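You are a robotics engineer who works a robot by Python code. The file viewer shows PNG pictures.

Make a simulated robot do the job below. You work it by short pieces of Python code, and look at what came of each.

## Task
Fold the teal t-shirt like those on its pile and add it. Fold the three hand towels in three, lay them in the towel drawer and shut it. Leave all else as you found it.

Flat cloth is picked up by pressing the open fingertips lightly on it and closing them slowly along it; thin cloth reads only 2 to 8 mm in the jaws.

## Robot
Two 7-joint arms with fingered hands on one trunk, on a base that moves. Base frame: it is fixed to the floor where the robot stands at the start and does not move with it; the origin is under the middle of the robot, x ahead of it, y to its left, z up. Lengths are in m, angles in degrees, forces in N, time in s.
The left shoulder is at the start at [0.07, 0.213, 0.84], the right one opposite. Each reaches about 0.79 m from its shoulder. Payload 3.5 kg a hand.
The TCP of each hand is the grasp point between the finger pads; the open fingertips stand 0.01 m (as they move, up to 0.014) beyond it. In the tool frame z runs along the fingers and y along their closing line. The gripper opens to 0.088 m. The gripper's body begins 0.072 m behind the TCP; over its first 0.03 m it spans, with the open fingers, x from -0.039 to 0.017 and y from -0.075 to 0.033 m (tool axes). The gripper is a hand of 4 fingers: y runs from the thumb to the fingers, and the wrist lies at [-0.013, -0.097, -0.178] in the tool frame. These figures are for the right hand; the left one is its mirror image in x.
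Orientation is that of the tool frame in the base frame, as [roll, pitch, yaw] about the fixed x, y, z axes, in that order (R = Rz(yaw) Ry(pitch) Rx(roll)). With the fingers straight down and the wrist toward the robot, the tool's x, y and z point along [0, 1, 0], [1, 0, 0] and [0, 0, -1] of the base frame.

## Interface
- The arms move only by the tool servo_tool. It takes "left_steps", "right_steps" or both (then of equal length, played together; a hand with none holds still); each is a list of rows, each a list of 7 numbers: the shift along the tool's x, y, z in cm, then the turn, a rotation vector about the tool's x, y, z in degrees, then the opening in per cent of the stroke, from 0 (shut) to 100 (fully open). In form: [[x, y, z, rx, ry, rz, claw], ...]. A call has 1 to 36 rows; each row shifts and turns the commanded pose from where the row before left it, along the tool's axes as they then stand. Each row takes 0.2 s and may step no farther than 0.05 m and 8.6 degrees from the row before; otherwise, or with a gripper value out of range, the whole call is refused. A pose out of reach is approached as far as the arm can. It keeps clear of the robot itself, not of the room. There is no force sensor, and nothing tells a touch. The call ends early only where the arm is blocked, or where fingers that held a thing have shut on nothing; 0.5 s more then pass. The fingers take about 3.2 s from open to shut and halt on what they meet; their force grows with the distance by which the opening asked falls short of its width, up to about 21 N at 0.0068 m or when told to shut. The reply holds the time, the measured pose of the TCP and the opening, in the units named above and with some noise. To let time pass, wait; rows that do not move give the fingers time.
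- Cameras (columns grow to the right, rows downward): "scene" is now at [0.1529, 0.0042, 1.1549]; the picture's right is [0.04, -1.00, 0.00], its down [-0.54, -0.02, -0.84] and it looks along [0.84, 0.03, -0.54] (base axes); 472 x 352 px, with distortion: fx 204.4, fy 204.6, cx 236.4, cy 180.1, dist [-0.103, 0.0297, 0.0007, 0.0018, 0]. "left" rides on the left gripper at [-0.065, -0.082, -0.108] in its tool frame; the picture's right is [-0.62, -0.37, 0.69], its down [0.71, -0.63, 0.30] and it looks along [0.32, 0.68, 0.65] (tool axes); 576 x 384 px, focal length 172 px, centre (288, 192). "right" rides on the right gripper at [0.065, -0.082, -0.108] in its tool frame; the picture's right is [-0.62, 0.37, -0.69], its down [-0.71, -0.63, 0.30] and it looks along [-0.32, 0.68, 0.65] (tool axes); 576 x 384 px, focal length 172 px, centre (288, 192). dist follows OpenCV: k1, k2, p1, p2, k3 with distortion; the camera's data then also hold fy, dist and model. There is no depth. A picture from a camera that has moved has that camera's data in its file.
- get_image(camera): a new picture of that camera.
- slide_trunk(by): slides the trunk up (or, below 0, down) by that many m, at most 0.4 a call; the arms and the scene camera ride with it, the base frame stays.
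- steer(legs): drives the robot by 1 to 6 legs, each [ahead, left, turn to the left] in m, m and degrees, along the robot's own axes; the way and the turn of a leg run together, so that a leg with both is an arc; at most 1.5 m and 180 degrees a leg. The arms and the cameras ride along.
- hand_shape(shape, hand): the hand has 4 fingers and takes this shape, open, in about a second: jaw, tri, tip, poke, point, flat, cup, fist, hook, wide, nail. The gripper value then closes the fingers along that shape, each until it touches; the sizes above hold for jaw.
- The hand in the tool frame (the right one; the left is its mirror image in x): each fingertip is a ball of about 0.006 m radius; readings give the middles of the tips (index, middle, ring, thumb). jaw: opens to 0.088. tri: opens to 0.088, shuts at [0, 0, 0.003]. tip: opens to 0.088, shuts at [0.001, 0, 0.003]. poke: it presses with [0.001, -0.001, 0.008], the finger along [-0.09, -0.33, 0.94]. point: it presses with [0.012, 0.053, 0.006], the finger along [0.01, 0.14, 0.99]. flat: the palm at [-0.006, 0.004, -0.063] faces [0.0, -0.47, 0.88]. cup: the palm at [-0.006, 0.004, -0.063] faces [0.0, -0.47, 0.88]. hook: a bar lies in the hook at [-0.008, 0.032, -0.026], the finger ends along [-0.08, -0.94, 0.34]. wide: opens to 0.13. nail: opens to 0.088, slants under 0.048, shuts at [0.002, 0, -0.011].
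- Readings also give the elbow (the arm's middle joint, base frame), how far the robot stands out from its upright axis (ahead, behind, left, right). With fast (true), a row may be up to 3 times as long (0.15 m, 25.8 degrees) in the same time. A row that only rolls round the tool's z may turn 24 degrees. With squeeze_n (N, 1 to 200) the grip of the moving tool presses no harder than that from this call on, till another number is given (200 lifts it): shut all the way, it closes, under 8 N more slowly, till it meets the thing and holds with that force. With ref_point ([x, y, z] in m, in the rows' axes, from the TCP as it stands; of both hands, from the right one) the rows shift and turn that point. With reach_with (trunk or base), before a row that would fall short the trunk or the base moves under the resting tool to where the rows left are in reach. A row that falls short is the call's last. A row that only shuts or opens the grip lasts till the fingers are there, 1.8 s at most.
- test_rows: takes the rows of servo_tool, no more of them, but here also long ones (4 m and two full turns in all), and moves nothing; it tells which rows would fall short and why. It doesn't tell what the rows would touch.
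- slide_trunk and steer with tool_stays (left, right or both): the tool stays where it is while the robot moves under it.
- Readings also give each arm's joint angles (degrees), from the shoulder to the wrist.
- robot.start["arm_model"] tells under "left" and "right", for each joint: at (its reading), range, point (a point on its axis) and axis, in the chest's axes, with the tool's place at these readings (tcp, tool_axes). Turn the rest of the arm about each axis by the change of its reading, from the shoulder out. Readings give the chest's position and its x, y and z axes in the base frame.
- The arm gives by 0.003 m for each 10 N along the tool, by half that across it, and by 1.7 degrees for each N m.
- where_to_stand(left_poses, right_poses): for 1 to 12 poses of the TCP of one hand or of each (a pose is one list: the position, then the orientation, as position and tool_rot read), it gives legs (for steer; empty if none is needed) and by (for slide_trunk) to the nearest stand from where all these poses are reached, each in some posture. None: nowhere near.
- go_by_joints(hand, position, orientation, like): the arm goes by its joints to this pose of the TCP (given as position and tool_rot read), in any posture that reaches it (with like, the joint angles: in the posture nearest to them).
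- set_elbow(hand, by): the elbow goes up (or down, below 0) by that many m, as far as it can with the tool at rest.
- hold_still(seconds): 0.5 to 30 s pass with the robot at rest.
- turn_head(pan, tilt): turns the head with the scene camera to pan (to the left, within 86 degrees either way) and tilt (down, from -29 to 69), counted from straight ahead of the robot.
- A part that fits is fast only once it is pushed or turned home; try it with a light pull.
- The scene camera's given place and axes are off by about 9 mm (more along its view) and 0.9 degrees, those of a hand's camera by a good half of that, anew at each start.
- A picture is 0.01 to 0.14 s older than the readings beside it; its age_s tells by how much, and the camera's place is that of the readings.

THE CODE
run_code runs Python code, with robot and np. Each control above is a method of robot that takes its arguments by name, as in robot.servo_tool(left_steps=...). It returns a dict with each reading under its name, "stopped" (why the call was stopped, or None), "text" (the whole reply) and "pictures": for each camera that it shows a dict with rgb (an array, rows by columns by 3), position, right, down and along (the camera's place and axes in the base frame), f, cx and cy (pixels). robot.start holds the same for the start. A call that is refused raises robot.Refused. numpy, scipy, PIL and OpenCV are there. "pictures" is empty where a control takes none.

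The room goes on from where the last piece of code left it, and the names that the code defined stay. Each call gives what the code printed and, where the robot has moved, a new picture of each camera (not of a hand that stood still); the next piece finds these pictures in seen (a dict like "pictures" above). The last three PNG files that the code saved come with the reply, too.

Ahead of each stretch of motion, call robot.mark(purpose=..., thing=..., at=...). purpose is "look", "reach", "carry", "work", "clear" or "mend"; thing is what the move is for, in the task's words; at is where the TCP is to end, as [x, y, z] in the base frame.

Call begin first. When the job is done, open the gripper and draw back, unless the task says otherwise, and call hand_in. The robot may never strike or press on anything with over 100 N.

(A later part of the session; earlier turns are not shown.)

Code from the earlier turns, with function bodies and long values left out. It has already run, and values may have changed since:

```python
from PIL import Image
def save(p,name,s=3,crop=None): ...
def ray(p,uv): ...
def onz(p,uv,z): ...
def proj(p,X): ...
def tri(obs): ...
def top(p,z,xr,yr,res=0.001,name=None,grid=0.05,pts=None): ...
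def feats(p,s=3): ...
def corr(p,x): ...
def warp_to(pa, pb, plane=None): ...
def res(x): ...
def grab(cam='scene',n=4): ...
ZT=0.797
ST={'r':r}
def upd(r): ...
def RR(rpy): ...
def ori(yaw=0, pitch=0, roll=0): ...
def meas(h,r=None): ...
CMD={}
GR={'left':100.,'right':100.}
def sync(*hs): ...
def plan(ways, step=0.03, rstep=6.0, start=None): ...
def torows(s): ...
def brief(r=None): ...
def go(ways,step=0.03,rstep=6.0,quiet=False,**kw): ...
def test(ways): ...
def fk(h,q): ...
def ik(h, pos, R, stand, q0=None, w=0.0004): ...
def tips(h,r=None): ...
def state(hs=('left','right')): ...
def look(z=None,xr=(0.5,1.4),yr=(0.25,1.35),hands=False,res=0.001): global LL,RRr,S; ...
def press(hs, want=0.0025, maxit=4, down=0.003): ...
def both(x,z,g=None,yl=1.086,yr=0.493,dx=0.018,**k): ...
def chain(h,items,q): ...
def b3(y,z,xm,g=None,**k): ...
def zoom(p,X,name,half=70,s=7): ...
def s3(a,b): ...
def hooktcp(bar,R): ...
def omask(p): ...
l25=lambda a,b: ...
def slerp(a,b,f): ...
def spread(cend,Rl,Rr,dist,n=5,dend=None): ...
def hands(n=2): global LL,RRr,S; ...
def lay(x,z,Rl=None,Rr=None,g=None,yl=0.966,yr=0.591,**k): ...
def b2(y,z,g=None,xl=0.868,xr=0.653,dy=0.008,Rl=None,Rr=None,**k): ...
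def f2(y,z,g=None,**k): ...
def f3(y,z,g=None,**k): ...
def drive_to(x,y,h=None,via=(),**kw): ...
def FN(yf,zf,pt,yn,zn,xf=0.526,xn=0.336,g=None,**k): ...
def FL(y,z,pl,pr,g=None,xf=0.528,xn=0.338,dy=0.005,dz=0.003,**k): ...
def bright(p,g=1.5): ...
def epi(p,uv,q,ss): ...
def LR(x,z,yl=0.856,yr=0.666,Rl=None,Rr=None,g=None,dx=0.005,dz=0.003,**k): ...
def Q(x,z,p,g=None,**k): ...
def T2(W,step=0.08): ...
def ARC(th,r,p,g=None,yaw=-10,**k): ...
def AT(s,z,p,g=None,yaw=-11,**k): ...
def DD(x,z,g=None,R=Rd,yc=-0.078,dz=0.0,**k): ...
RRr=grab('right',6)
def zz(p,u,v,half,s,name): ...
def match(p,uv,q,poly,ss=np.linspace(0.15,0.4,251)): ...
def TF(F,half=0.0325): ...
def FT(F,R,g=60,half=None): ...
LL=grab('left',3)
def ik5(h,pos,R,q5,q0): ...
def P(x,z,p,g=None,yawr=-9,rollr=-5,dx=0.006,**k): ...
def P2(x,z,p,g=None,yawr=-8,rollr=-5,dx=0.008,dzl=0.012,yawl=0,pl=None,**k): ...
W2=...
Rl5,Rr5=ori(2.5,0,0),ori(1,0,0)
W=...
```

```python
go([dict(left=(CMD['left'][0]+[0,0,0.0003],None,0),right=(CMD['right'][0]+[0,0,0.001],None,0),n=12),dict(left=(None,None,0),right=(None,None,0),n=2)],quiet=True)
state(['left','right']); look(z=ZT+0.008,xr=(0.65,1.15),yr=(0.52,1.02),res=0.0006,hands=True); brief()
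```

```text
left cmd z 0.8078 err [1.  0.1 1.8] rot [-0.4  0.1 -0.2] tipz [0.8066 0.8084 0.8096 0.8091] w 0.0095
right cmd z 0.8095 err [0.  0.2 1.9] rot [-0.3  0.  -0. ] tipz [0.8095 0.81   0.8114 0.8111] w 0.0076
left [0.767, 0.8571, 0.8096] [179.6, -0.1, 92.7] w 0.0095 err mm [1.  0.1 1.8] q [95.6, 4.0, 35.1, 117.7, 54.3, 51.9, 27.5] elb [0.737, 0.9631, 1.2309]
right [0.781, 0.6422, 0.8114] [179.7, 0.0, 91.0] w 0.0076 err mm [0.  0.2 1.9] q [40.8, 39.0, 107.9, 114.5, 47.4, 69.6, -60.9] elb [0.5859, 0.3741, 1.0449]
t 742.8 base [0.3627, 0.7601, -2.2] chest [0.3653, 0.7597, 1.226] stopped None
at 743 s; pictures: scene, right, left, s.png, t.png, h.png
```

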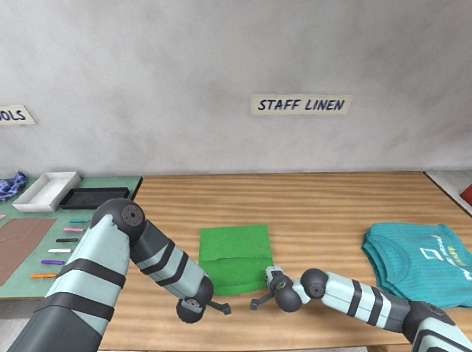

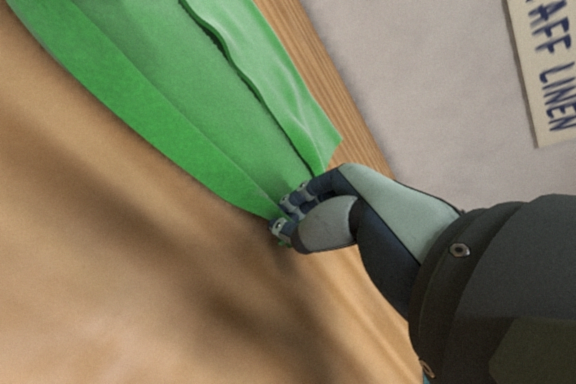

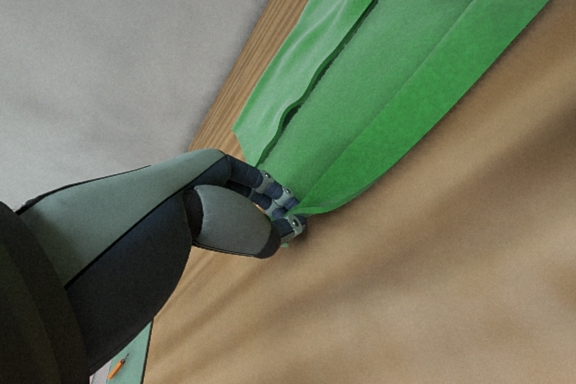

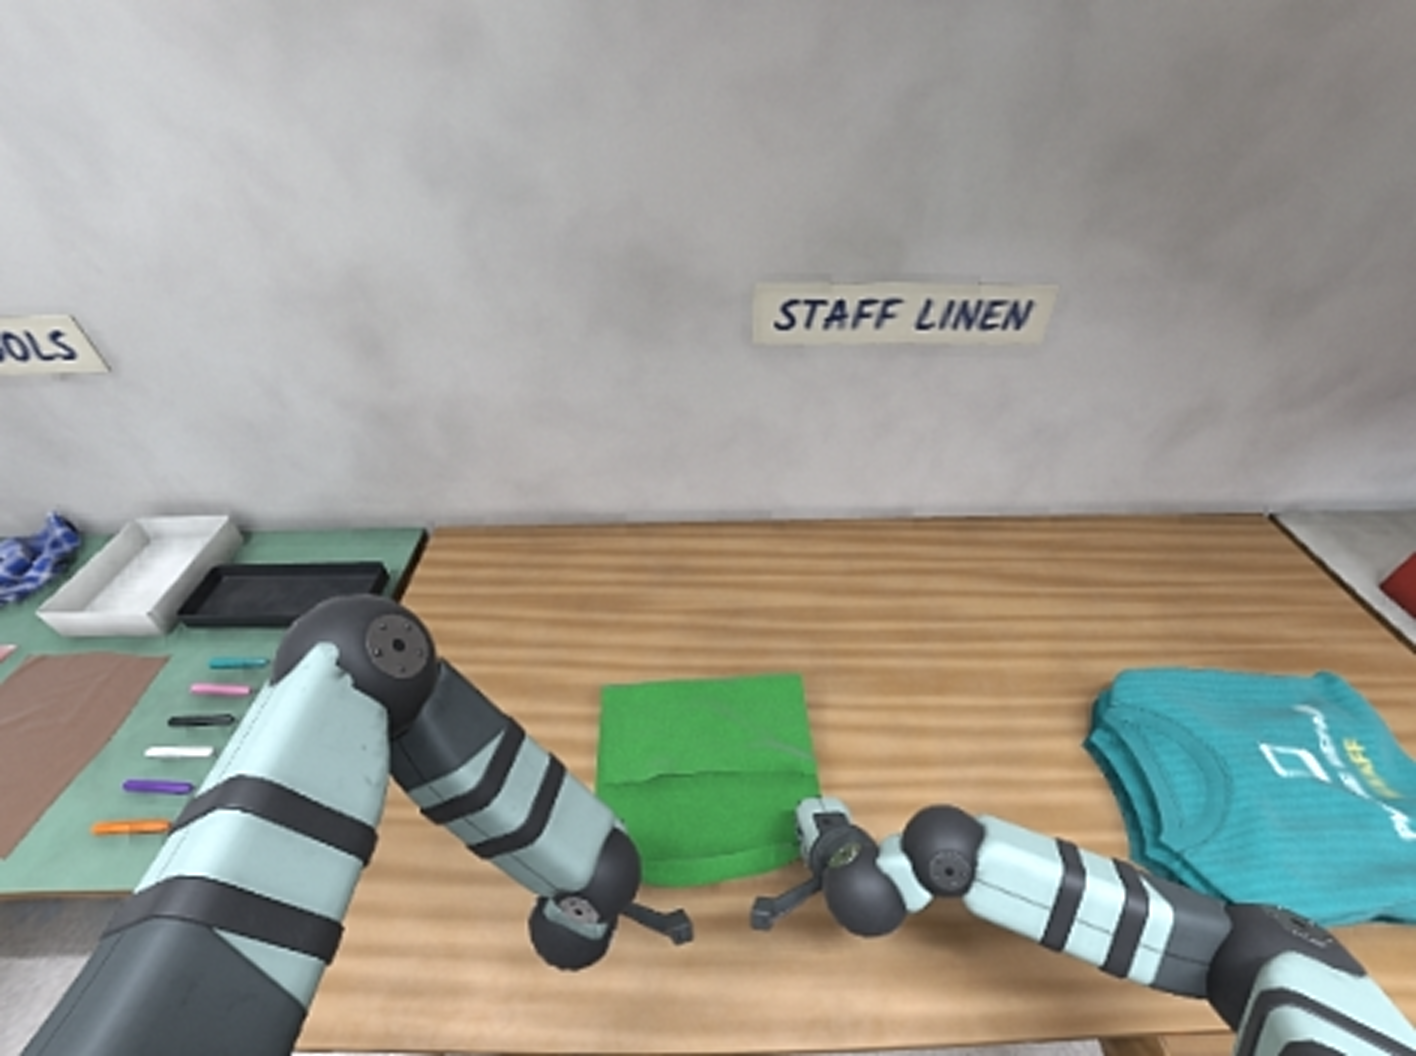

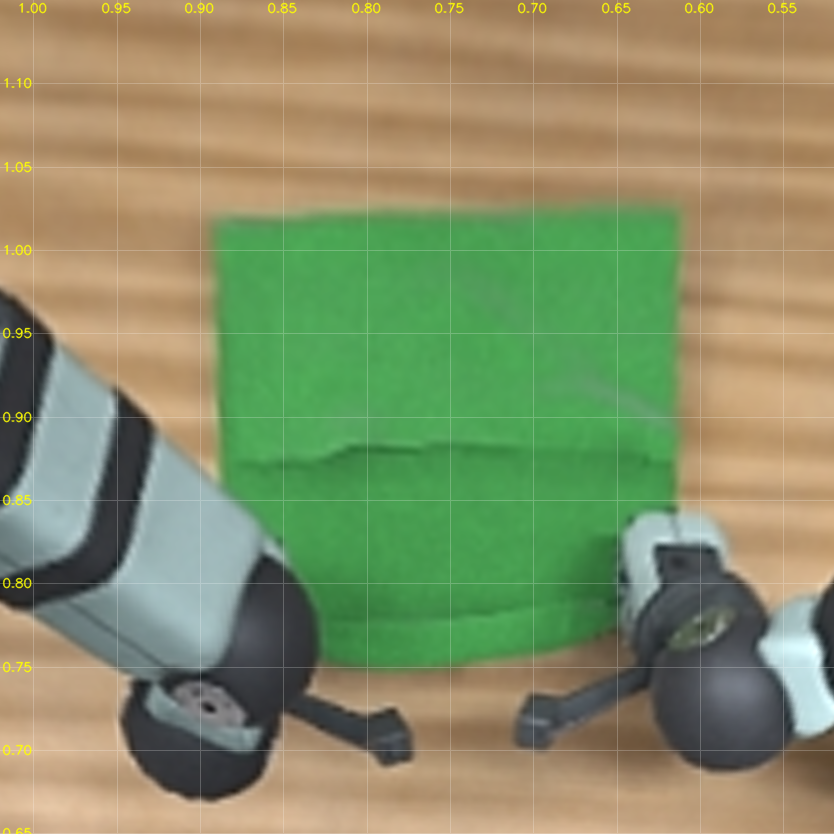

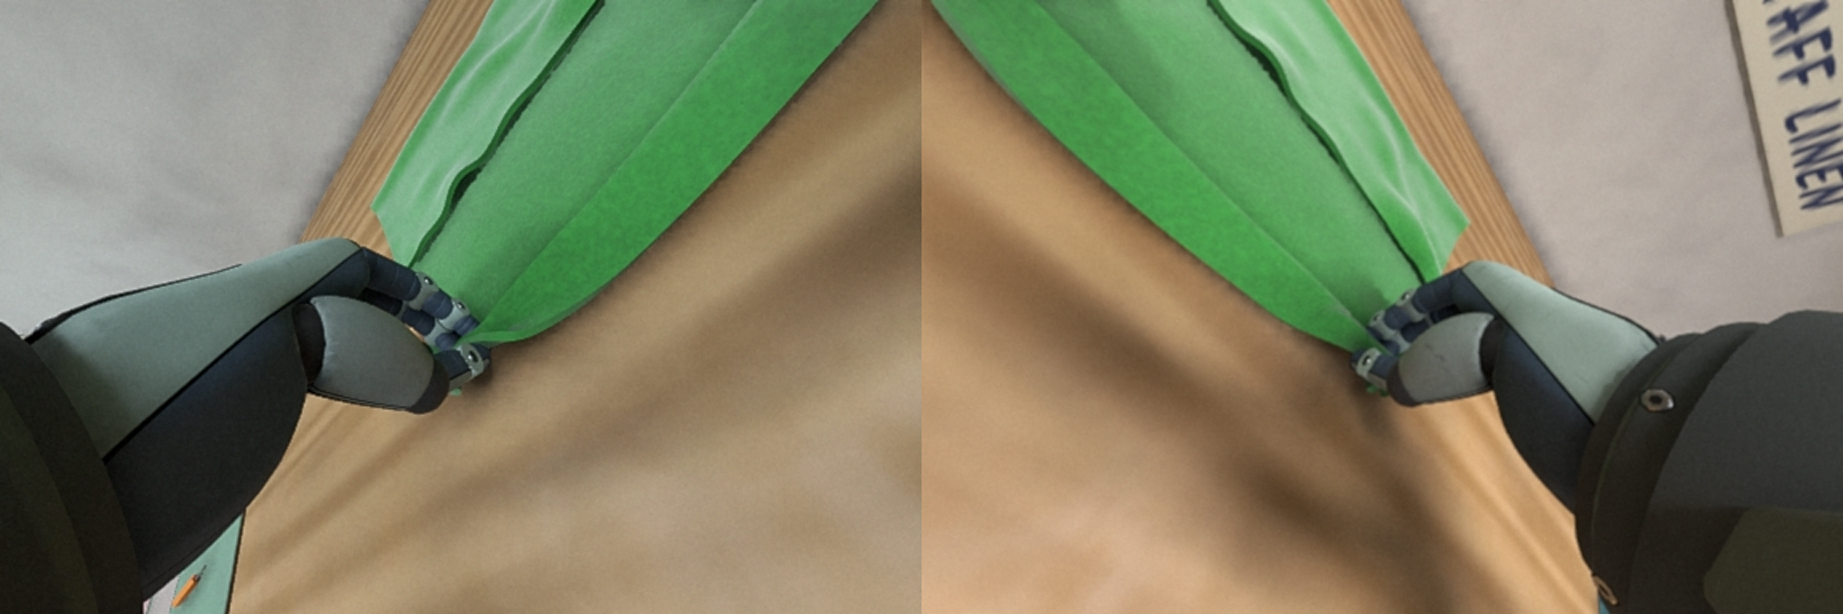

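```python
Hl=np.array([0.871,0.860,0.807]); Hr=np.array([0.876,0.643,0.808])
def A2(th,rl,rr,p,g=None,yawr=-2,rollr=-2,**k):
    c,s=np.cos(np.radians(th)),np.sin(np.radians(th))
    return dict(left=(Hl+[-rl*c,0,rl*s],ori(2,p,0),g),right=(Hr+[-rr*c,0,rr*s],ori(yawr,p,rollr),g),**k)
def B2(s,z,p,g=None,**k): return dict(left=([Hl[0]+s+0.002,0.862,z],ori(1.5,p,0),g),right=([Hr[0]+s-0.004,0.645,z+0.002],ori(0,p,0),g),**k)
W=[A2(15,0.106,0.098,0,step=0.012),A2(45,0.108,0.10,-2,step=0.02),A2(75,0.108,0.10,-5,step=0.02),A2(110,0.104,0.098,-8,step=0.02),B2(0.074,0.86,-10,step=0.02),B2(0.091,0.828,-10,step=0.012)]
W2=[B2(0.103,0.824,-5,26,n=5),B2(0.14,0.823,0,30,step=0.012),B2(0.168,0.827,4,34,step=0.012),B2(0.17,0.86,4,55,step=0.015)]
if T2(W+W2,step=0.03):
    robot.mark(purpose='work',thing='green hand towel',at=[0.963,0.645,0.83])
    go(W); state(['left','right']); look(z=ZT+0.012,xr=(0.7,1.15),yr=(0.52,1.02),res=0.0006,hands=True)
```

```text
every row is in reach
left [0.9645, 0.8618, 0.828] [-170.3, 0.1, 91.3] w 0.0039 err mm [ 0.5 -0.2  0. ] q [96.4, 7.9, 36.1, 70.6, 32.1, 4.9, -15.6] elb [0.737, 0.982, 1.2359]
right [0.9637, 0.6463, 0.8306] [-170.0, 0.2, 90.2] w 0.0048 err mm [0.7 1.3 0.6] q [98.9, -2.8, 23.0, 67.0, 21.7, -2.9, -8.3] elb [0.72, 0.559, 1.2459]
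t 749.6 base [0.3627, 0.7601, -2.2] chest [0.3679, 0.7602, 1.2267] stopped None
left cmd z 0.8280 err [ 0.5 -0.2  0. ] rot [-0.3 -0.1  0.2] tipz [0.8219 0.8243 0.8268 0.8277] w 0.0039
right cmd z 0.8300 err [0.7 1.3 0.6] rot [-0.  -0.2 -0.2] tipz [0.8263 0.8272 0.8297 0.8302] w 0.0048
at 750 s; pictures: scene, right, left, s.png, t.png, h.png
```

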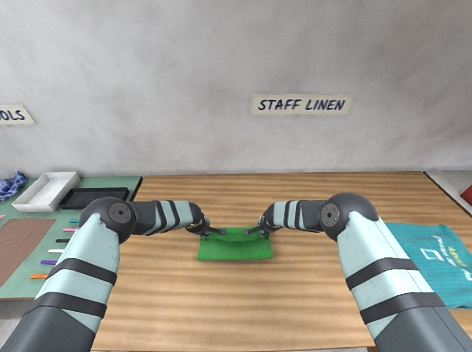

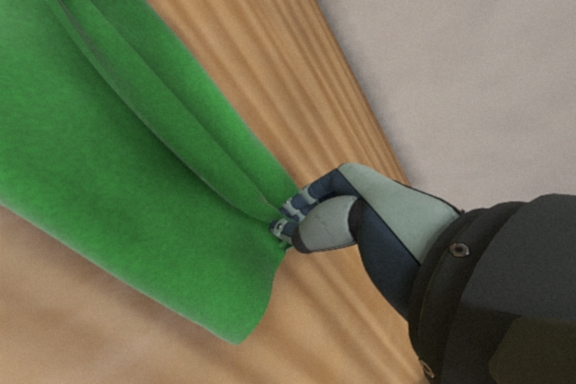

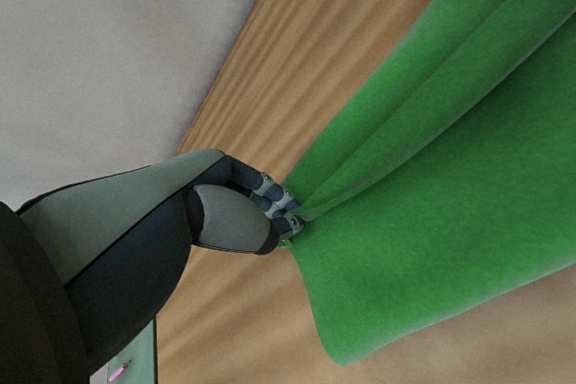

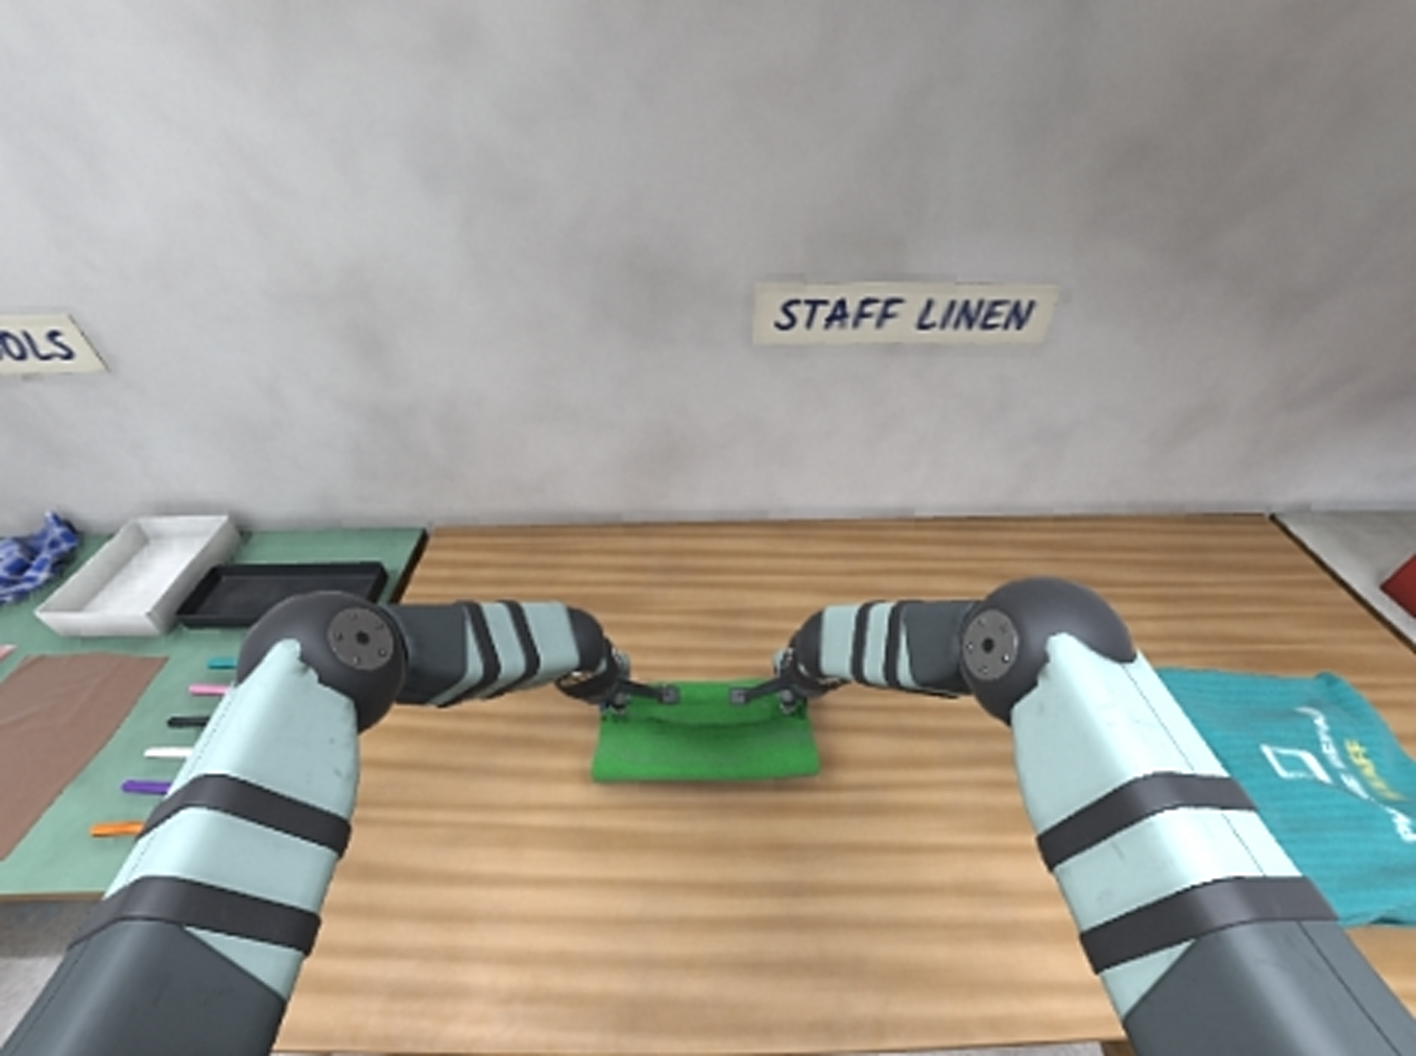

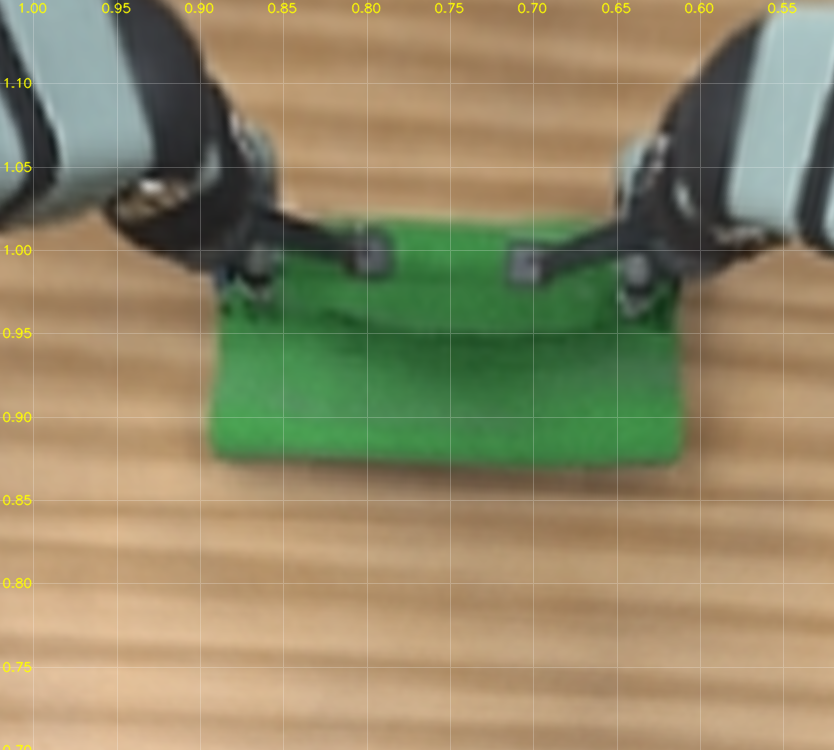

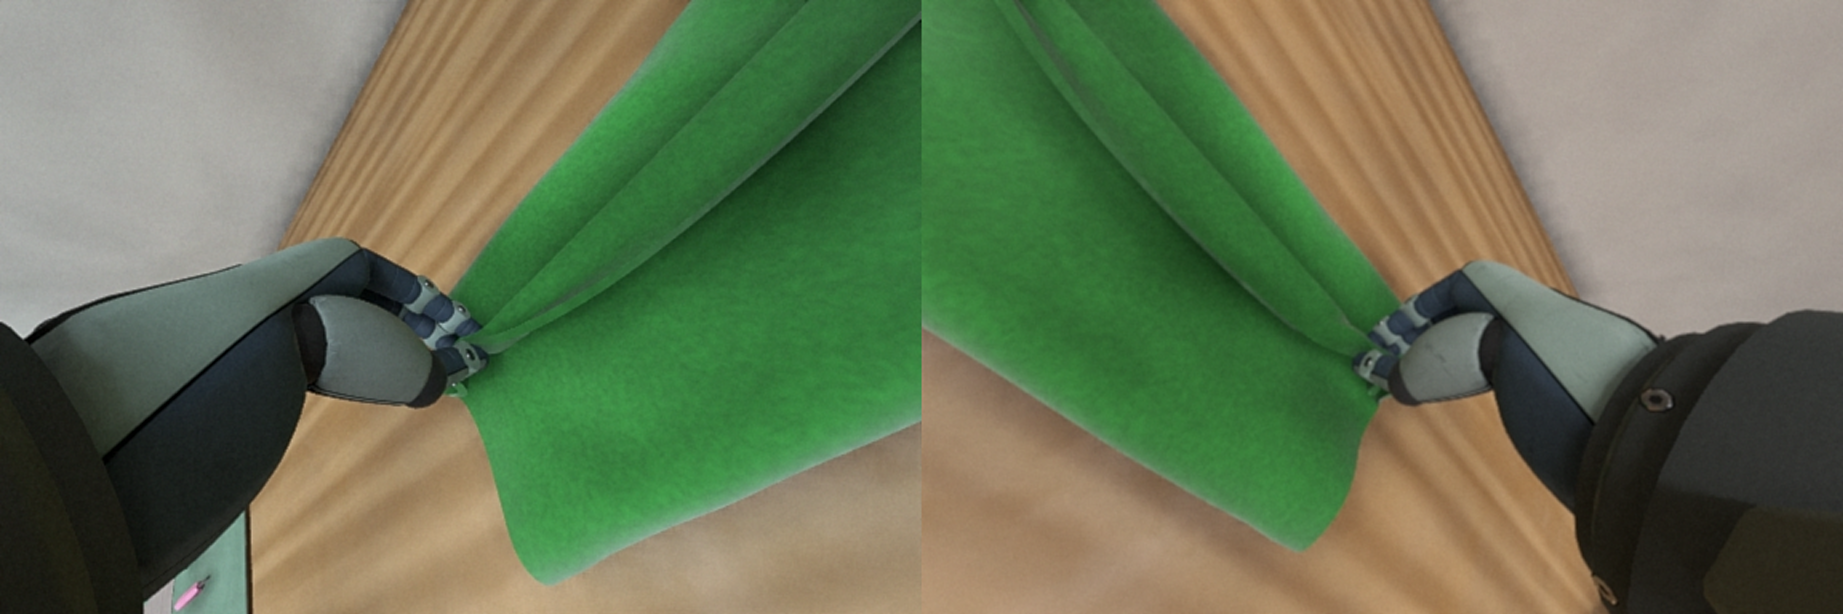

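```python
W2=[B2(0.103,0.826,-3,24,n=5),B2(0.13,0.8255,6,28,step=0.01),B2(0.158,0.829,10,30,step=0.01),B2(0.165,0.86,6,45,step=0.015)]
if T2(W2,step=0.03):
    go(W2); look(z=ZT+0.012,xr=(0.7,1.15),yr=(0.52,1.02),res=0.0006,hands=True)
    Image.fromarray(np.hstack([top(LL,ZT+0.014,(0.82,1.1),(0.58,0.95),res=0.0005),top(RRr,ZT+0.014,(0.82,1.1),(0.56,0.93),res=0.0005)])).save('a.png')
```

```text
every row is in reach
left [1.0383, 0.8626, 0.8601] [173.7, -0.1, 91.5] w 0.0386 err mm [0.3 0.6 0.1] q [95.8, 5.6, 33.4, 63.7, 26.0, 14.6, -16.7] elb [0.7369, 0.9721, 1.2331]
right [1.0365, 0.6449, 0.8623] [173.9, 0.2, 90.0] w 0.0386 err mm [-0.5 -0.1  0.3] q [97.2, -4.1, 21.1, 59.6, 18.0, 7.6, -8.9] elb [0.72, 0.5648, 1.2369]
t 753.6 base [0.3627, 0.7601, -2.2] chest [0.3677, 0.7603, 1.2266] stopped None
at 754 s; pictures: scene, right, left, t.png, h.png, a.png
```

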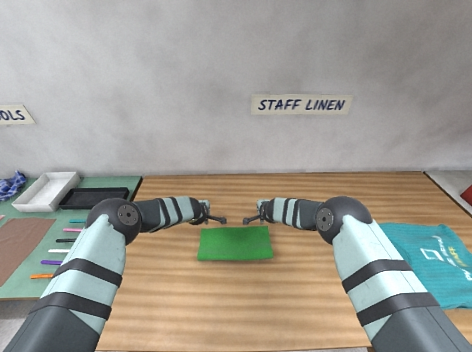

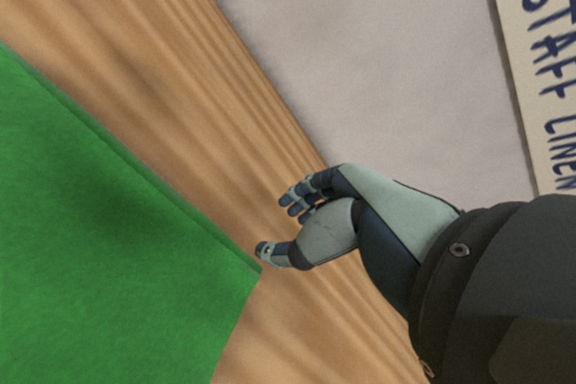

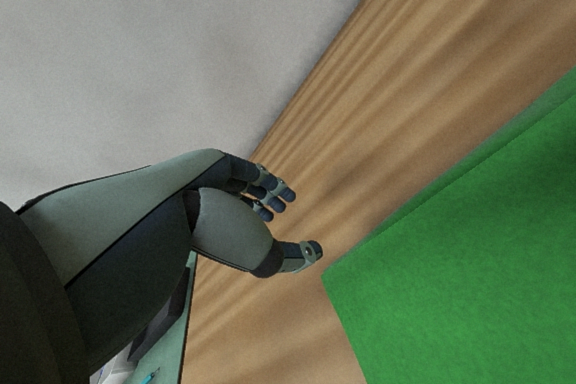

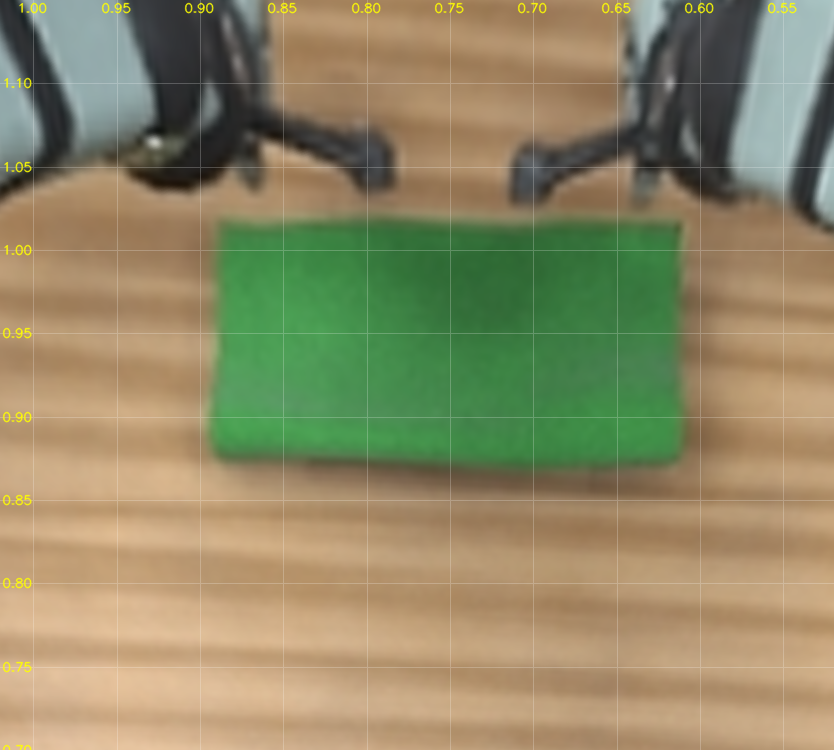

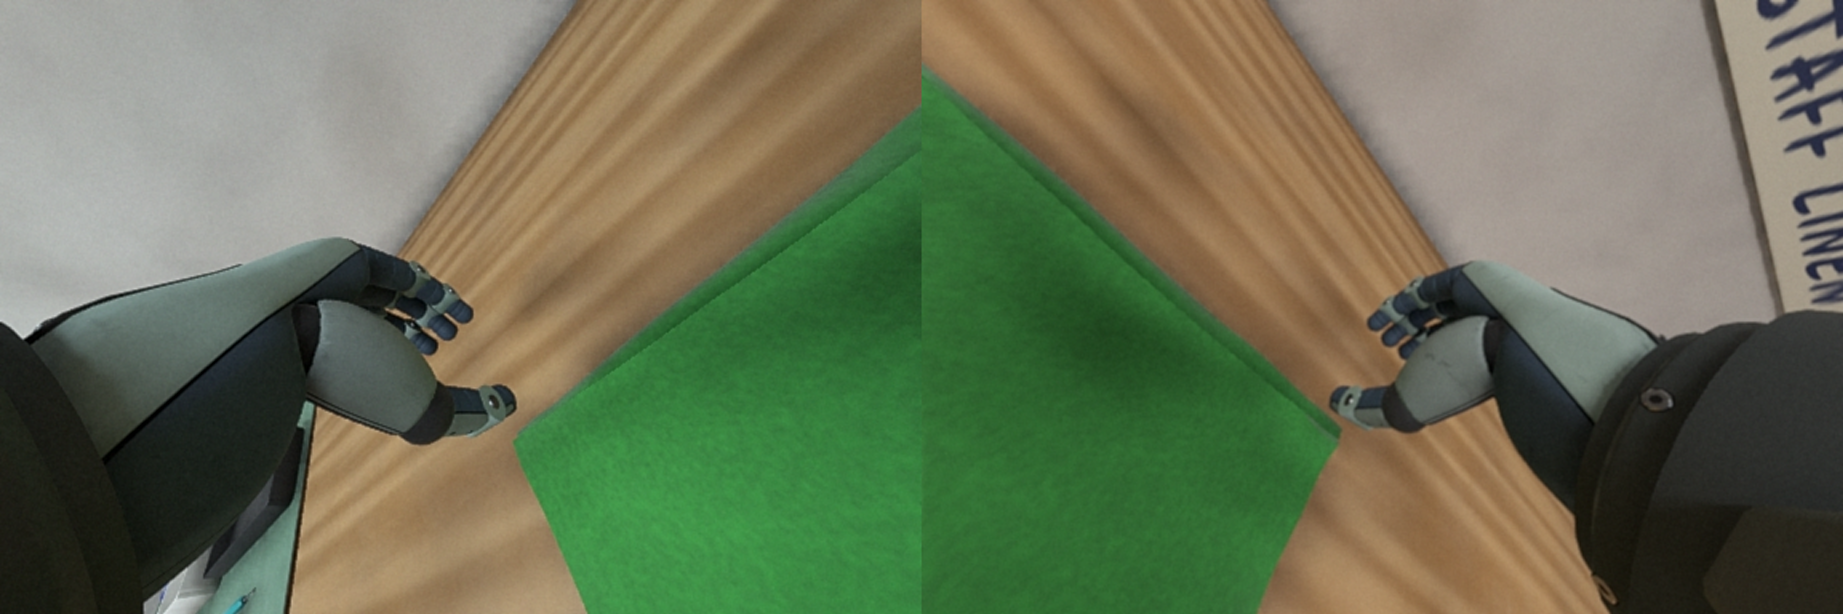

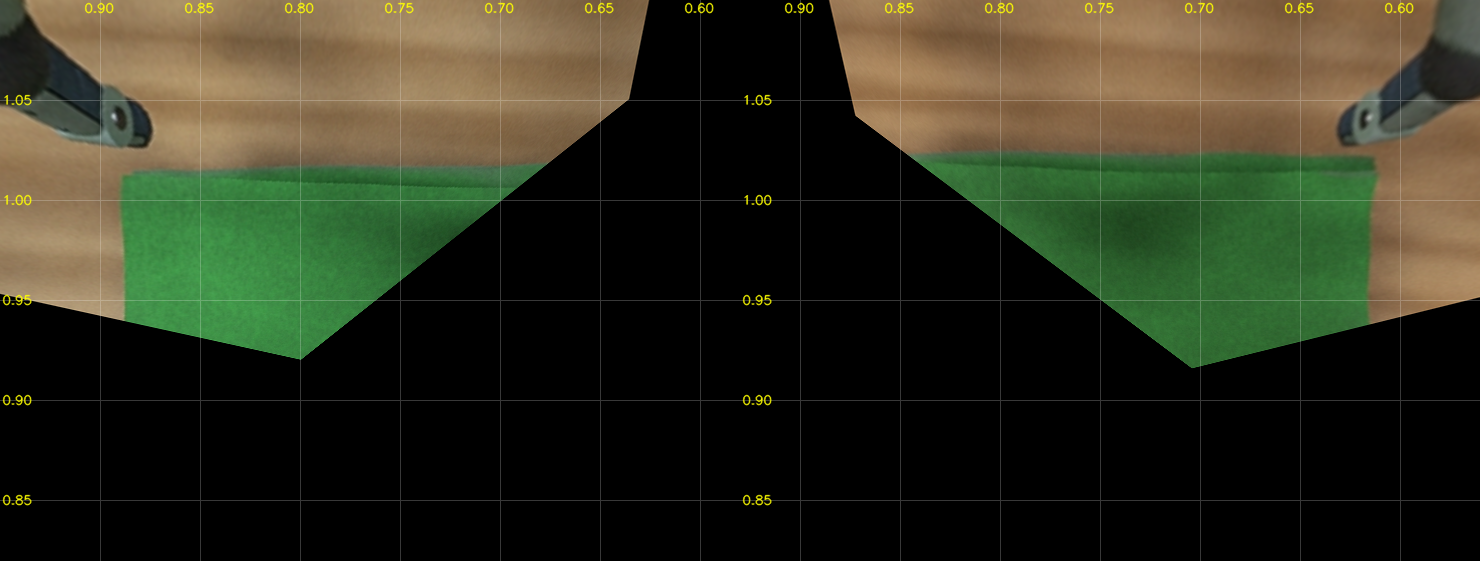

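```python
Rk=ori(0,0,0)
pl=np.array([0.943,0.855]); pr=np.array([0.945,0.646])
robot.mark(purpose='reach',thing='green hand towel',at=[0.945,0.646,0.815])
W=[dict(left=([*pl,0.852],Rk,86),right=([*pr,0.853],Rk,86),n=7),dict(left=([*pl,0.823],),right=([*pr,0.824],),step=0.015),dict(left=([*pl,0.812],),right=([*pr,0.8135],),step=0.005)]
if T2(W):
    go(W,quiet=True); state(['left','right']); hands(2)
    Image.fromarray(np.hstack([top(LL,ZT+0.012,(0.82,1.07),(0.7,0.95),res=0.0004),top(RRr,ZT+0.012,(0.82,1.07),(0.55,0.8),res=0.0004)])).save('a.png')
```

```text
every row is in reach
left cmd z 0.8120 err [0.5 0.8 3.9] rot [-0.2  0.1 -0.1] tipz [0.8133 0.813  0.816  0.8134] w 0.0759
right cmd z 0.8135 err [0.3 0.4 6.1] rot [-0.3  0.1  0.2] tipz [0.8166 0.8165 0.8186 0.8176] w 0.075
at 756 s; pictures: scene, right, left, s.png, h.png, a.png
```

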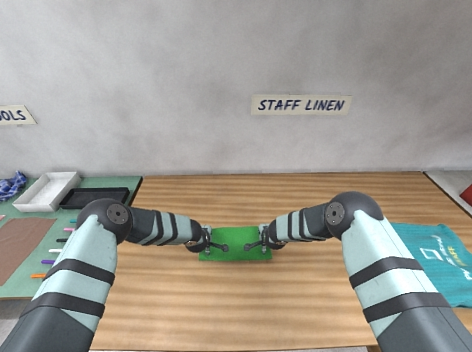

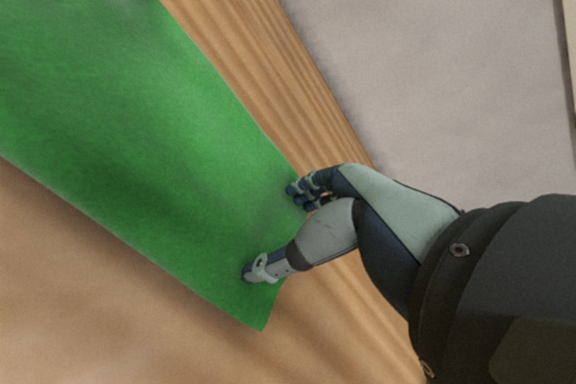

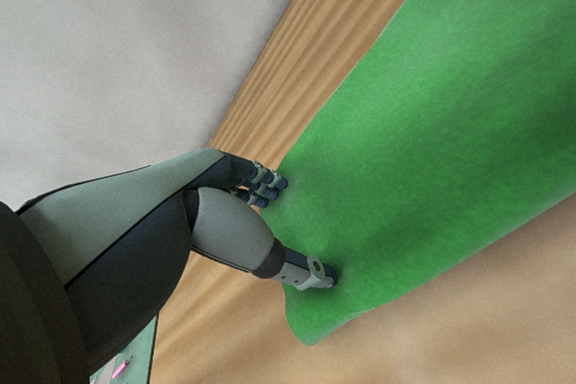

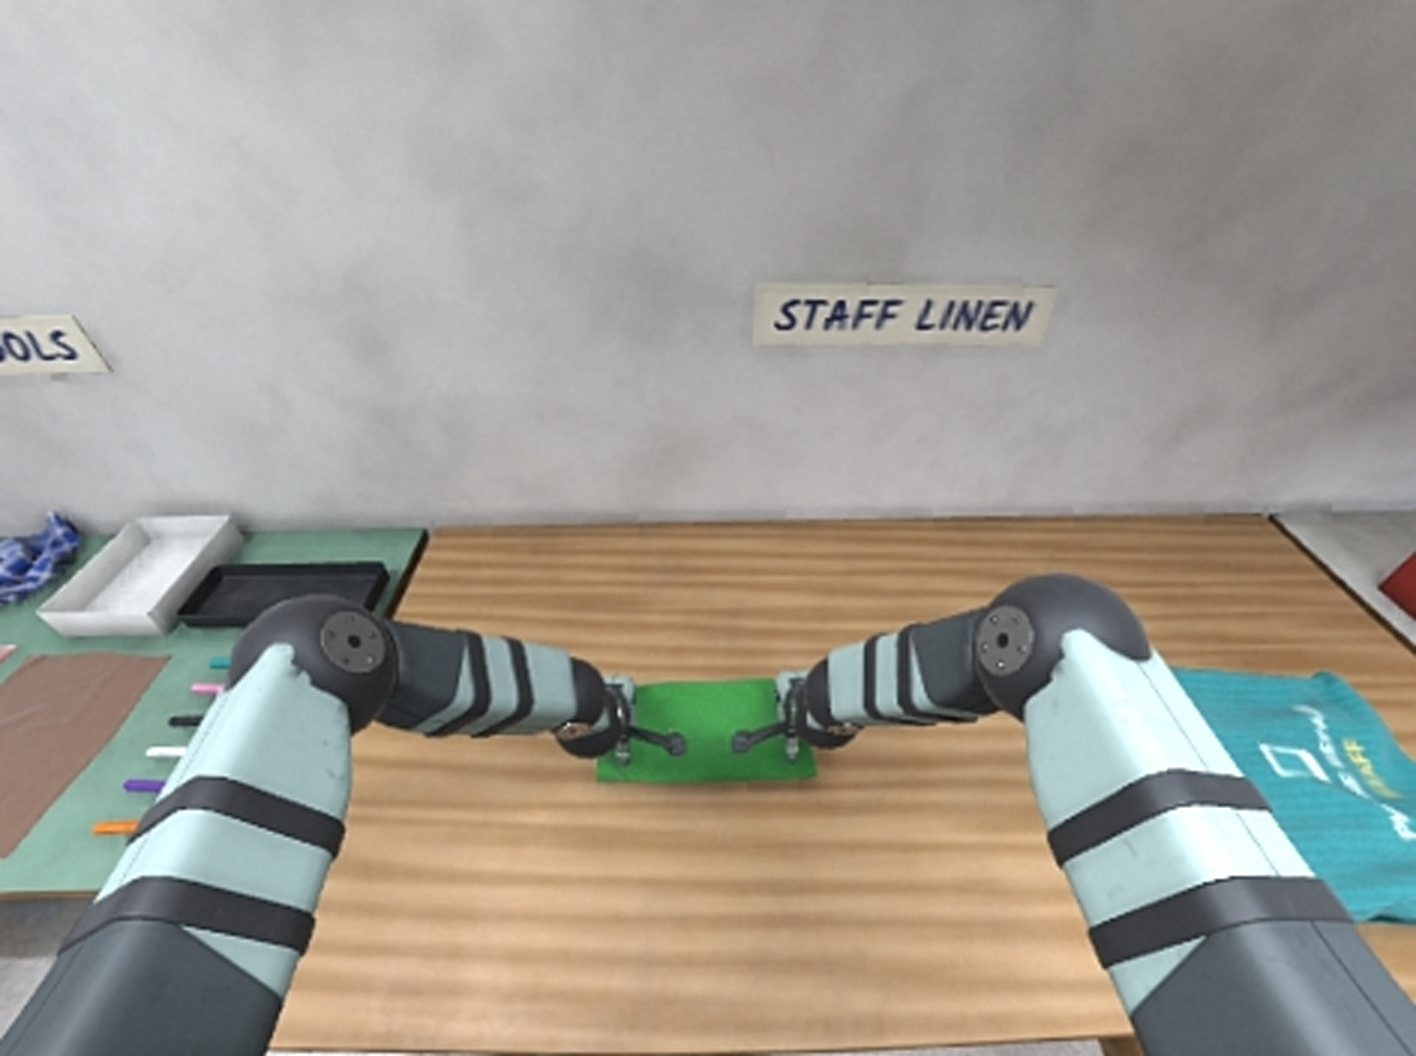

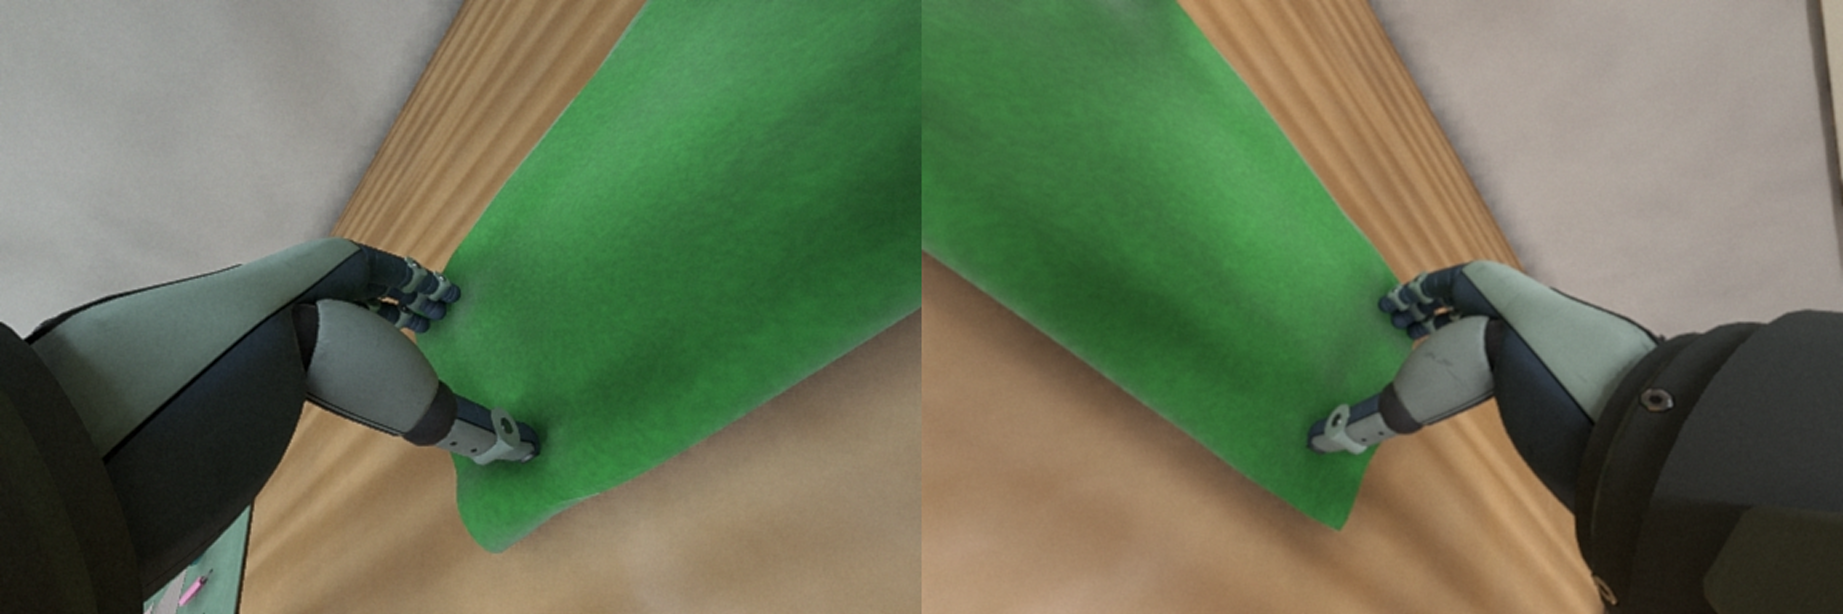

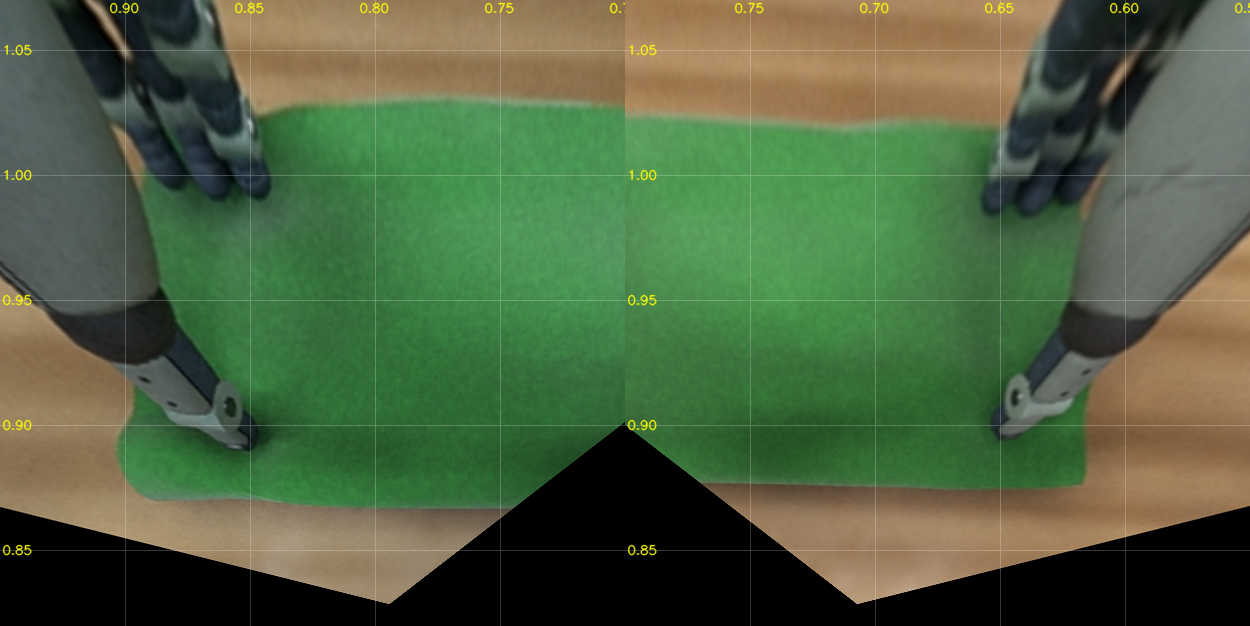

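```python
import inspect
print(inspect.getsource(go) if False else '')
print(CMD, GR)
print(state(['left','right']) )
try:
    print(brief())
except Exception as e: print(e)
```

```text
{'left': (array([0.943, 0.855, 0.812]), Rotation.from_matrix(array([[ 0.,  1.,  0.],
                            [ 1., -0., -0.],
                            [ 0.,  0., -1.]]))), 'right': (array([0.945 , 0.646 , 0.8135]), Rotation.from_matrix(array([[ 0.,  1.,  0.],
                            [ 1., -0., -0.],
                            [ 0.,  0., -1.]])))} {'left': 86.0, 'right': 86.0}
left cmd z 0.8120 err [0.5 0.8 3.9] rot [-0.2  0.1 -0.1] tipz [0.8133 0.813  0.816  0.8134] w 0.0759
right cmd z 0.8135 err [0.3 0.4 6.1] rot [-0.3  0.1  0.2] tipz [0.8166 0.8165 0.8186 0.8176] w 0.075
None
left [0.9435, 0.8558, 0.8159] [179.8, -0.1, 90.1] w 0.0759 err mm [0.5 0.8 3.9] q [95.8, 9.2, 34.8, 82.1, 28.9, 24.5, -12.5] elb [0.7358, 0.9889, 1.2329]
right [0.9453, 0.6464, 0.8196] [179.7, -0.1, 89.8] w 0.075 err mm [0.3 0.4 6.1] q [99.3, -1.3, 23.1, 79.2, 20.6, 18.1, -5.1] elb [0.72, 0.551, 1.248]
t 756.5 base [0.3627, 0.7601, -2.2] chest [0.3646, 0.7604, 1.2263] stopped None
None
at 756 s; pictures: none, as the robot has not moved
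```

```python
robot.mark(purpose="reach", thing="green hand towel", at=[0.944,0.75,0.813])
L=CMD['left'][0].copy(); R_=CMD['right'][0].copy()
r=go([dict(left=(L+[0,0,.0005],None,0),right=(R_+[0,0,.0015],None,0),n=16), dict(left=(L+[0,0,.0005],None,0),right=(R_+[0,0,.0015],None,0),n=2)])
state(['left','right'])
```

```text
left [0.9442, 0.8547, 0.8156] [179.6, 0.0, 90.1] w 0.0126 err mm [ 1.2 -0.3  3.1] q [95.9, 9.2, 34.8, 82.5, 28.8, 24.9, -12.4] elb [0.7359, 0.9899, 1.2331]
right [0.946, 0.6464, 0.8194] [179.5, -0.1, 89.8] w 0.0154 err mm [1.  0.4 4.4] q [99.4, -1.3, 23.1, 79.6, 20.6, 18.5, -5.0] elb [0.72, 0.551, 1.248]
t 762.5 base [0.3627, 0.7601, -2.2] chest [0.3664, 0.7601, 1.2261] stopped None
left cmd z 0.8125 err [ 1.2 -0.3  3.1] rot [-0.4  0.  -0.1] tipz [0.8116 0.8127 0.8147 0.814 ] w 0.0126
right cmd z 0.8150 err [1.  0.4 4.4] rot [-0.5  0.1  0.2] tipz [0.8159 0.8174 0.8186 0.8188] w 0.0154
at 762 s; pictures: scene, right, left
```

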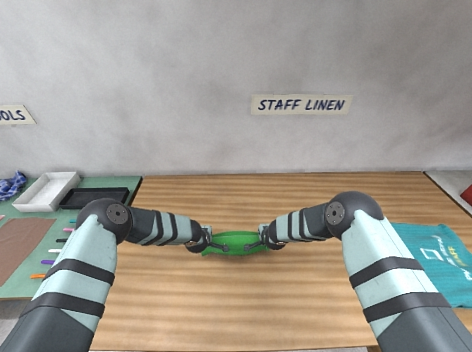

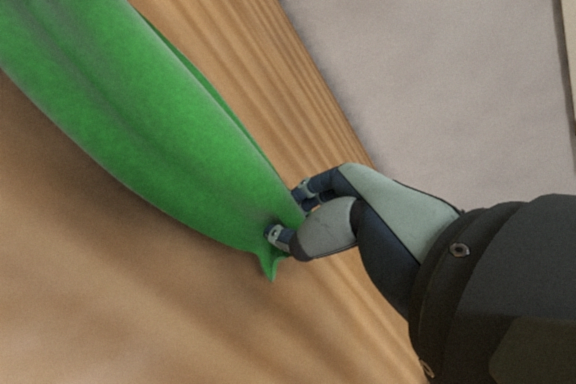

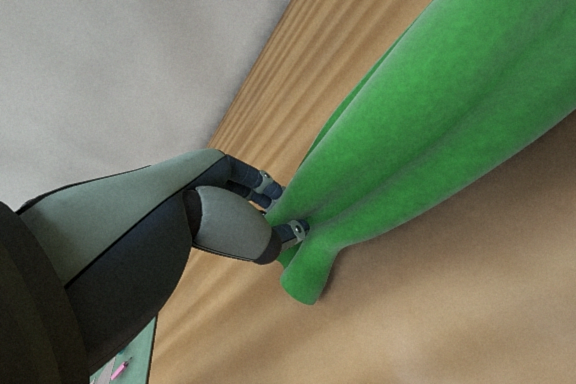

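```python
robot.mark(purpose="carry", thing="green hand towel", at=[0.365,-0.078,0.65])
r=go([dict(left=(np.array([0.943,0.855,0.845]),None,0),right=(np.array([0.945,0.646,0.845]),None,0),step=0.012)])
state(['left','right'])
```

```text
left [0.9431, 0.8556, 0.8449] [179.9, -0.1, 90.1] w 0.0101 err mm [ 0.1  0.6 -0.1] q [100.8, 10.5, 35.9, 87.1, 31.6, 23.9, -10.9] elb [0.734, 0.9962, 1.2581]
right [0.9436, 0.6464, 0.8461] [-179.9, 0.0, 89.9] w 0.0132 err mm [-1.4  0.4  1.1] q [104.4, -0.4, 24.0, 84.3, 22.0, 17.4, -4.1] elb [0.7169, 0.5469, 1.2741]
t 763.6 base [0.3627, 0.7601, -2.2] chest [0.3672, 0.7602, 1.226] stopped None
left cmd z 0.8450 err [ 0.1  0.6 -0.1] rot [-0.1  0.1 -0.1] tipz [0.8414 0.8417 0.8447 0.8434] w 0.0101
right cmd z 0.8450 err [-1.4  0.4  1.1] rot [0.1 0.  0.1] tipz [0.8425 0.8433 0.845  0.8439] w 0.0132
at 764 s; pictures: scene, right, left
```

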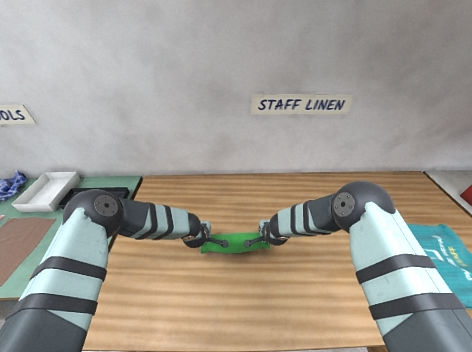

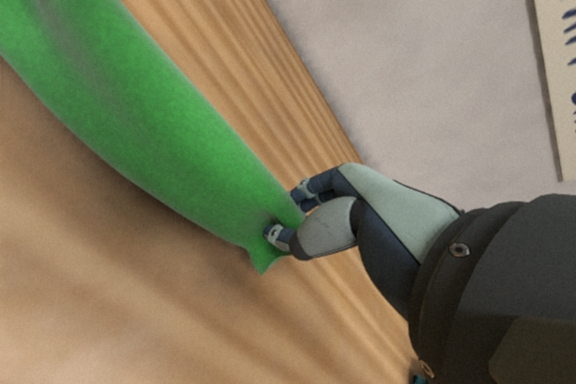

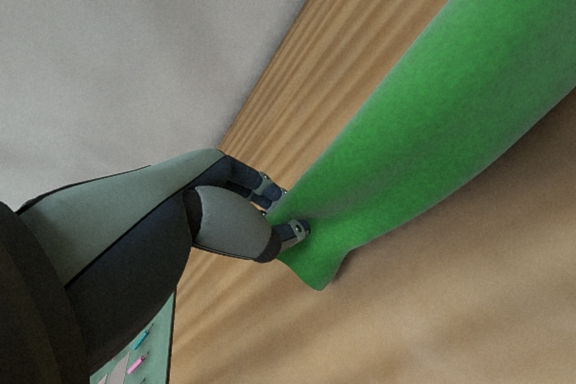

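```python
import inspect
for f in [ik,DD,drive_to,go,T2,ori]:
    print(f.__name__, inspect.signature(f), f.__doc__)
print(ST['r'].keys())
import dis
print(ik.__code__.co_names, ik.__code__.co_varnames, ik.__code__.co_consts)
print(DD(0.365,0.7))
```

```text
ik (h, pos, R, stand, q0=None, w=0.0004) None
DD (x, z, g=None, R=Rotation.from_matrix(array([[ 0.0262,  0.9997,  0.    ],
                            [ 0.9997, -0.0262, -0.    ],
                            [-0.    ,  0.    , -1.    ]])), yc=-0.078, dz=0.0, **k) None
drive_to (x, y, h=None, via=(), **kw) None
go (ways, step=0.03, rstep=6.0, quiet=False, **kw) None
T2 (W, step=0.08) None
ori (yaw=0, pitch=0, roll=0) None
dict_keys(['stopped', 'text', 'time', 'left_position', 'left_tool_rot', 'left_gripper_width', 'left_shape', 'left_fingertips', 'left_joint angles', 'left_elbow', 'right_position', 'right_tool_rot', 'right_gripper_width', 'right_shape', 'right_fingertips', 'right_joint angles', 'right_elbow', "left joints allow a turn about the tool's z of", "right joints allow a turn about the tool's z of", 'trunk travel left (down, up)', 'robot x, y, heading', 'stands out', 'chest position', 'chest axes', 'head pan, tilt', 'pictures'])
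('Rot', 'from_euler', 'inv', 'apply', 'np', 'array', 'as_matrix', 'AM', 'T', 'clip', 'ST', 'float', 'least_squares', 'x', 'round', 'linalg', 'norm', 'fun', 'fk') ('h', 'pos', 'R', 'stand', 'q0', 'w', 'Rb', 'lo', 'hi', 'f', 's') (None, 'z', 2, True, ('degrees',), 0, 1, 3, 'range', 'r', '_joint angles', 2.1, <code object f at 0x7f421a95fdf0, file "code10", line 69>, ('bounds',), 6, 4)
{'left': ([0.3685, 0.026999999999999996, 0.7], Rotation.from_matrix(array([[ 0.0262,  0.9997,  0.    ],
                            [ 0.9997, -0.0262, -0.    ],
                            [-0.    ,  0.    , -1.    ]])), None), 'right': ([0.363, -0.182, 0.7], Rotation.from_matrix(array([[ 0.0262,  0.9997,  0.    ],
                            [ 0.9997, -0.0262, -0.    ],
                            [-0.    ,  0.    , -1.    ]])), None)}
at 764 s; pictures: none, as the robot has not moved
```

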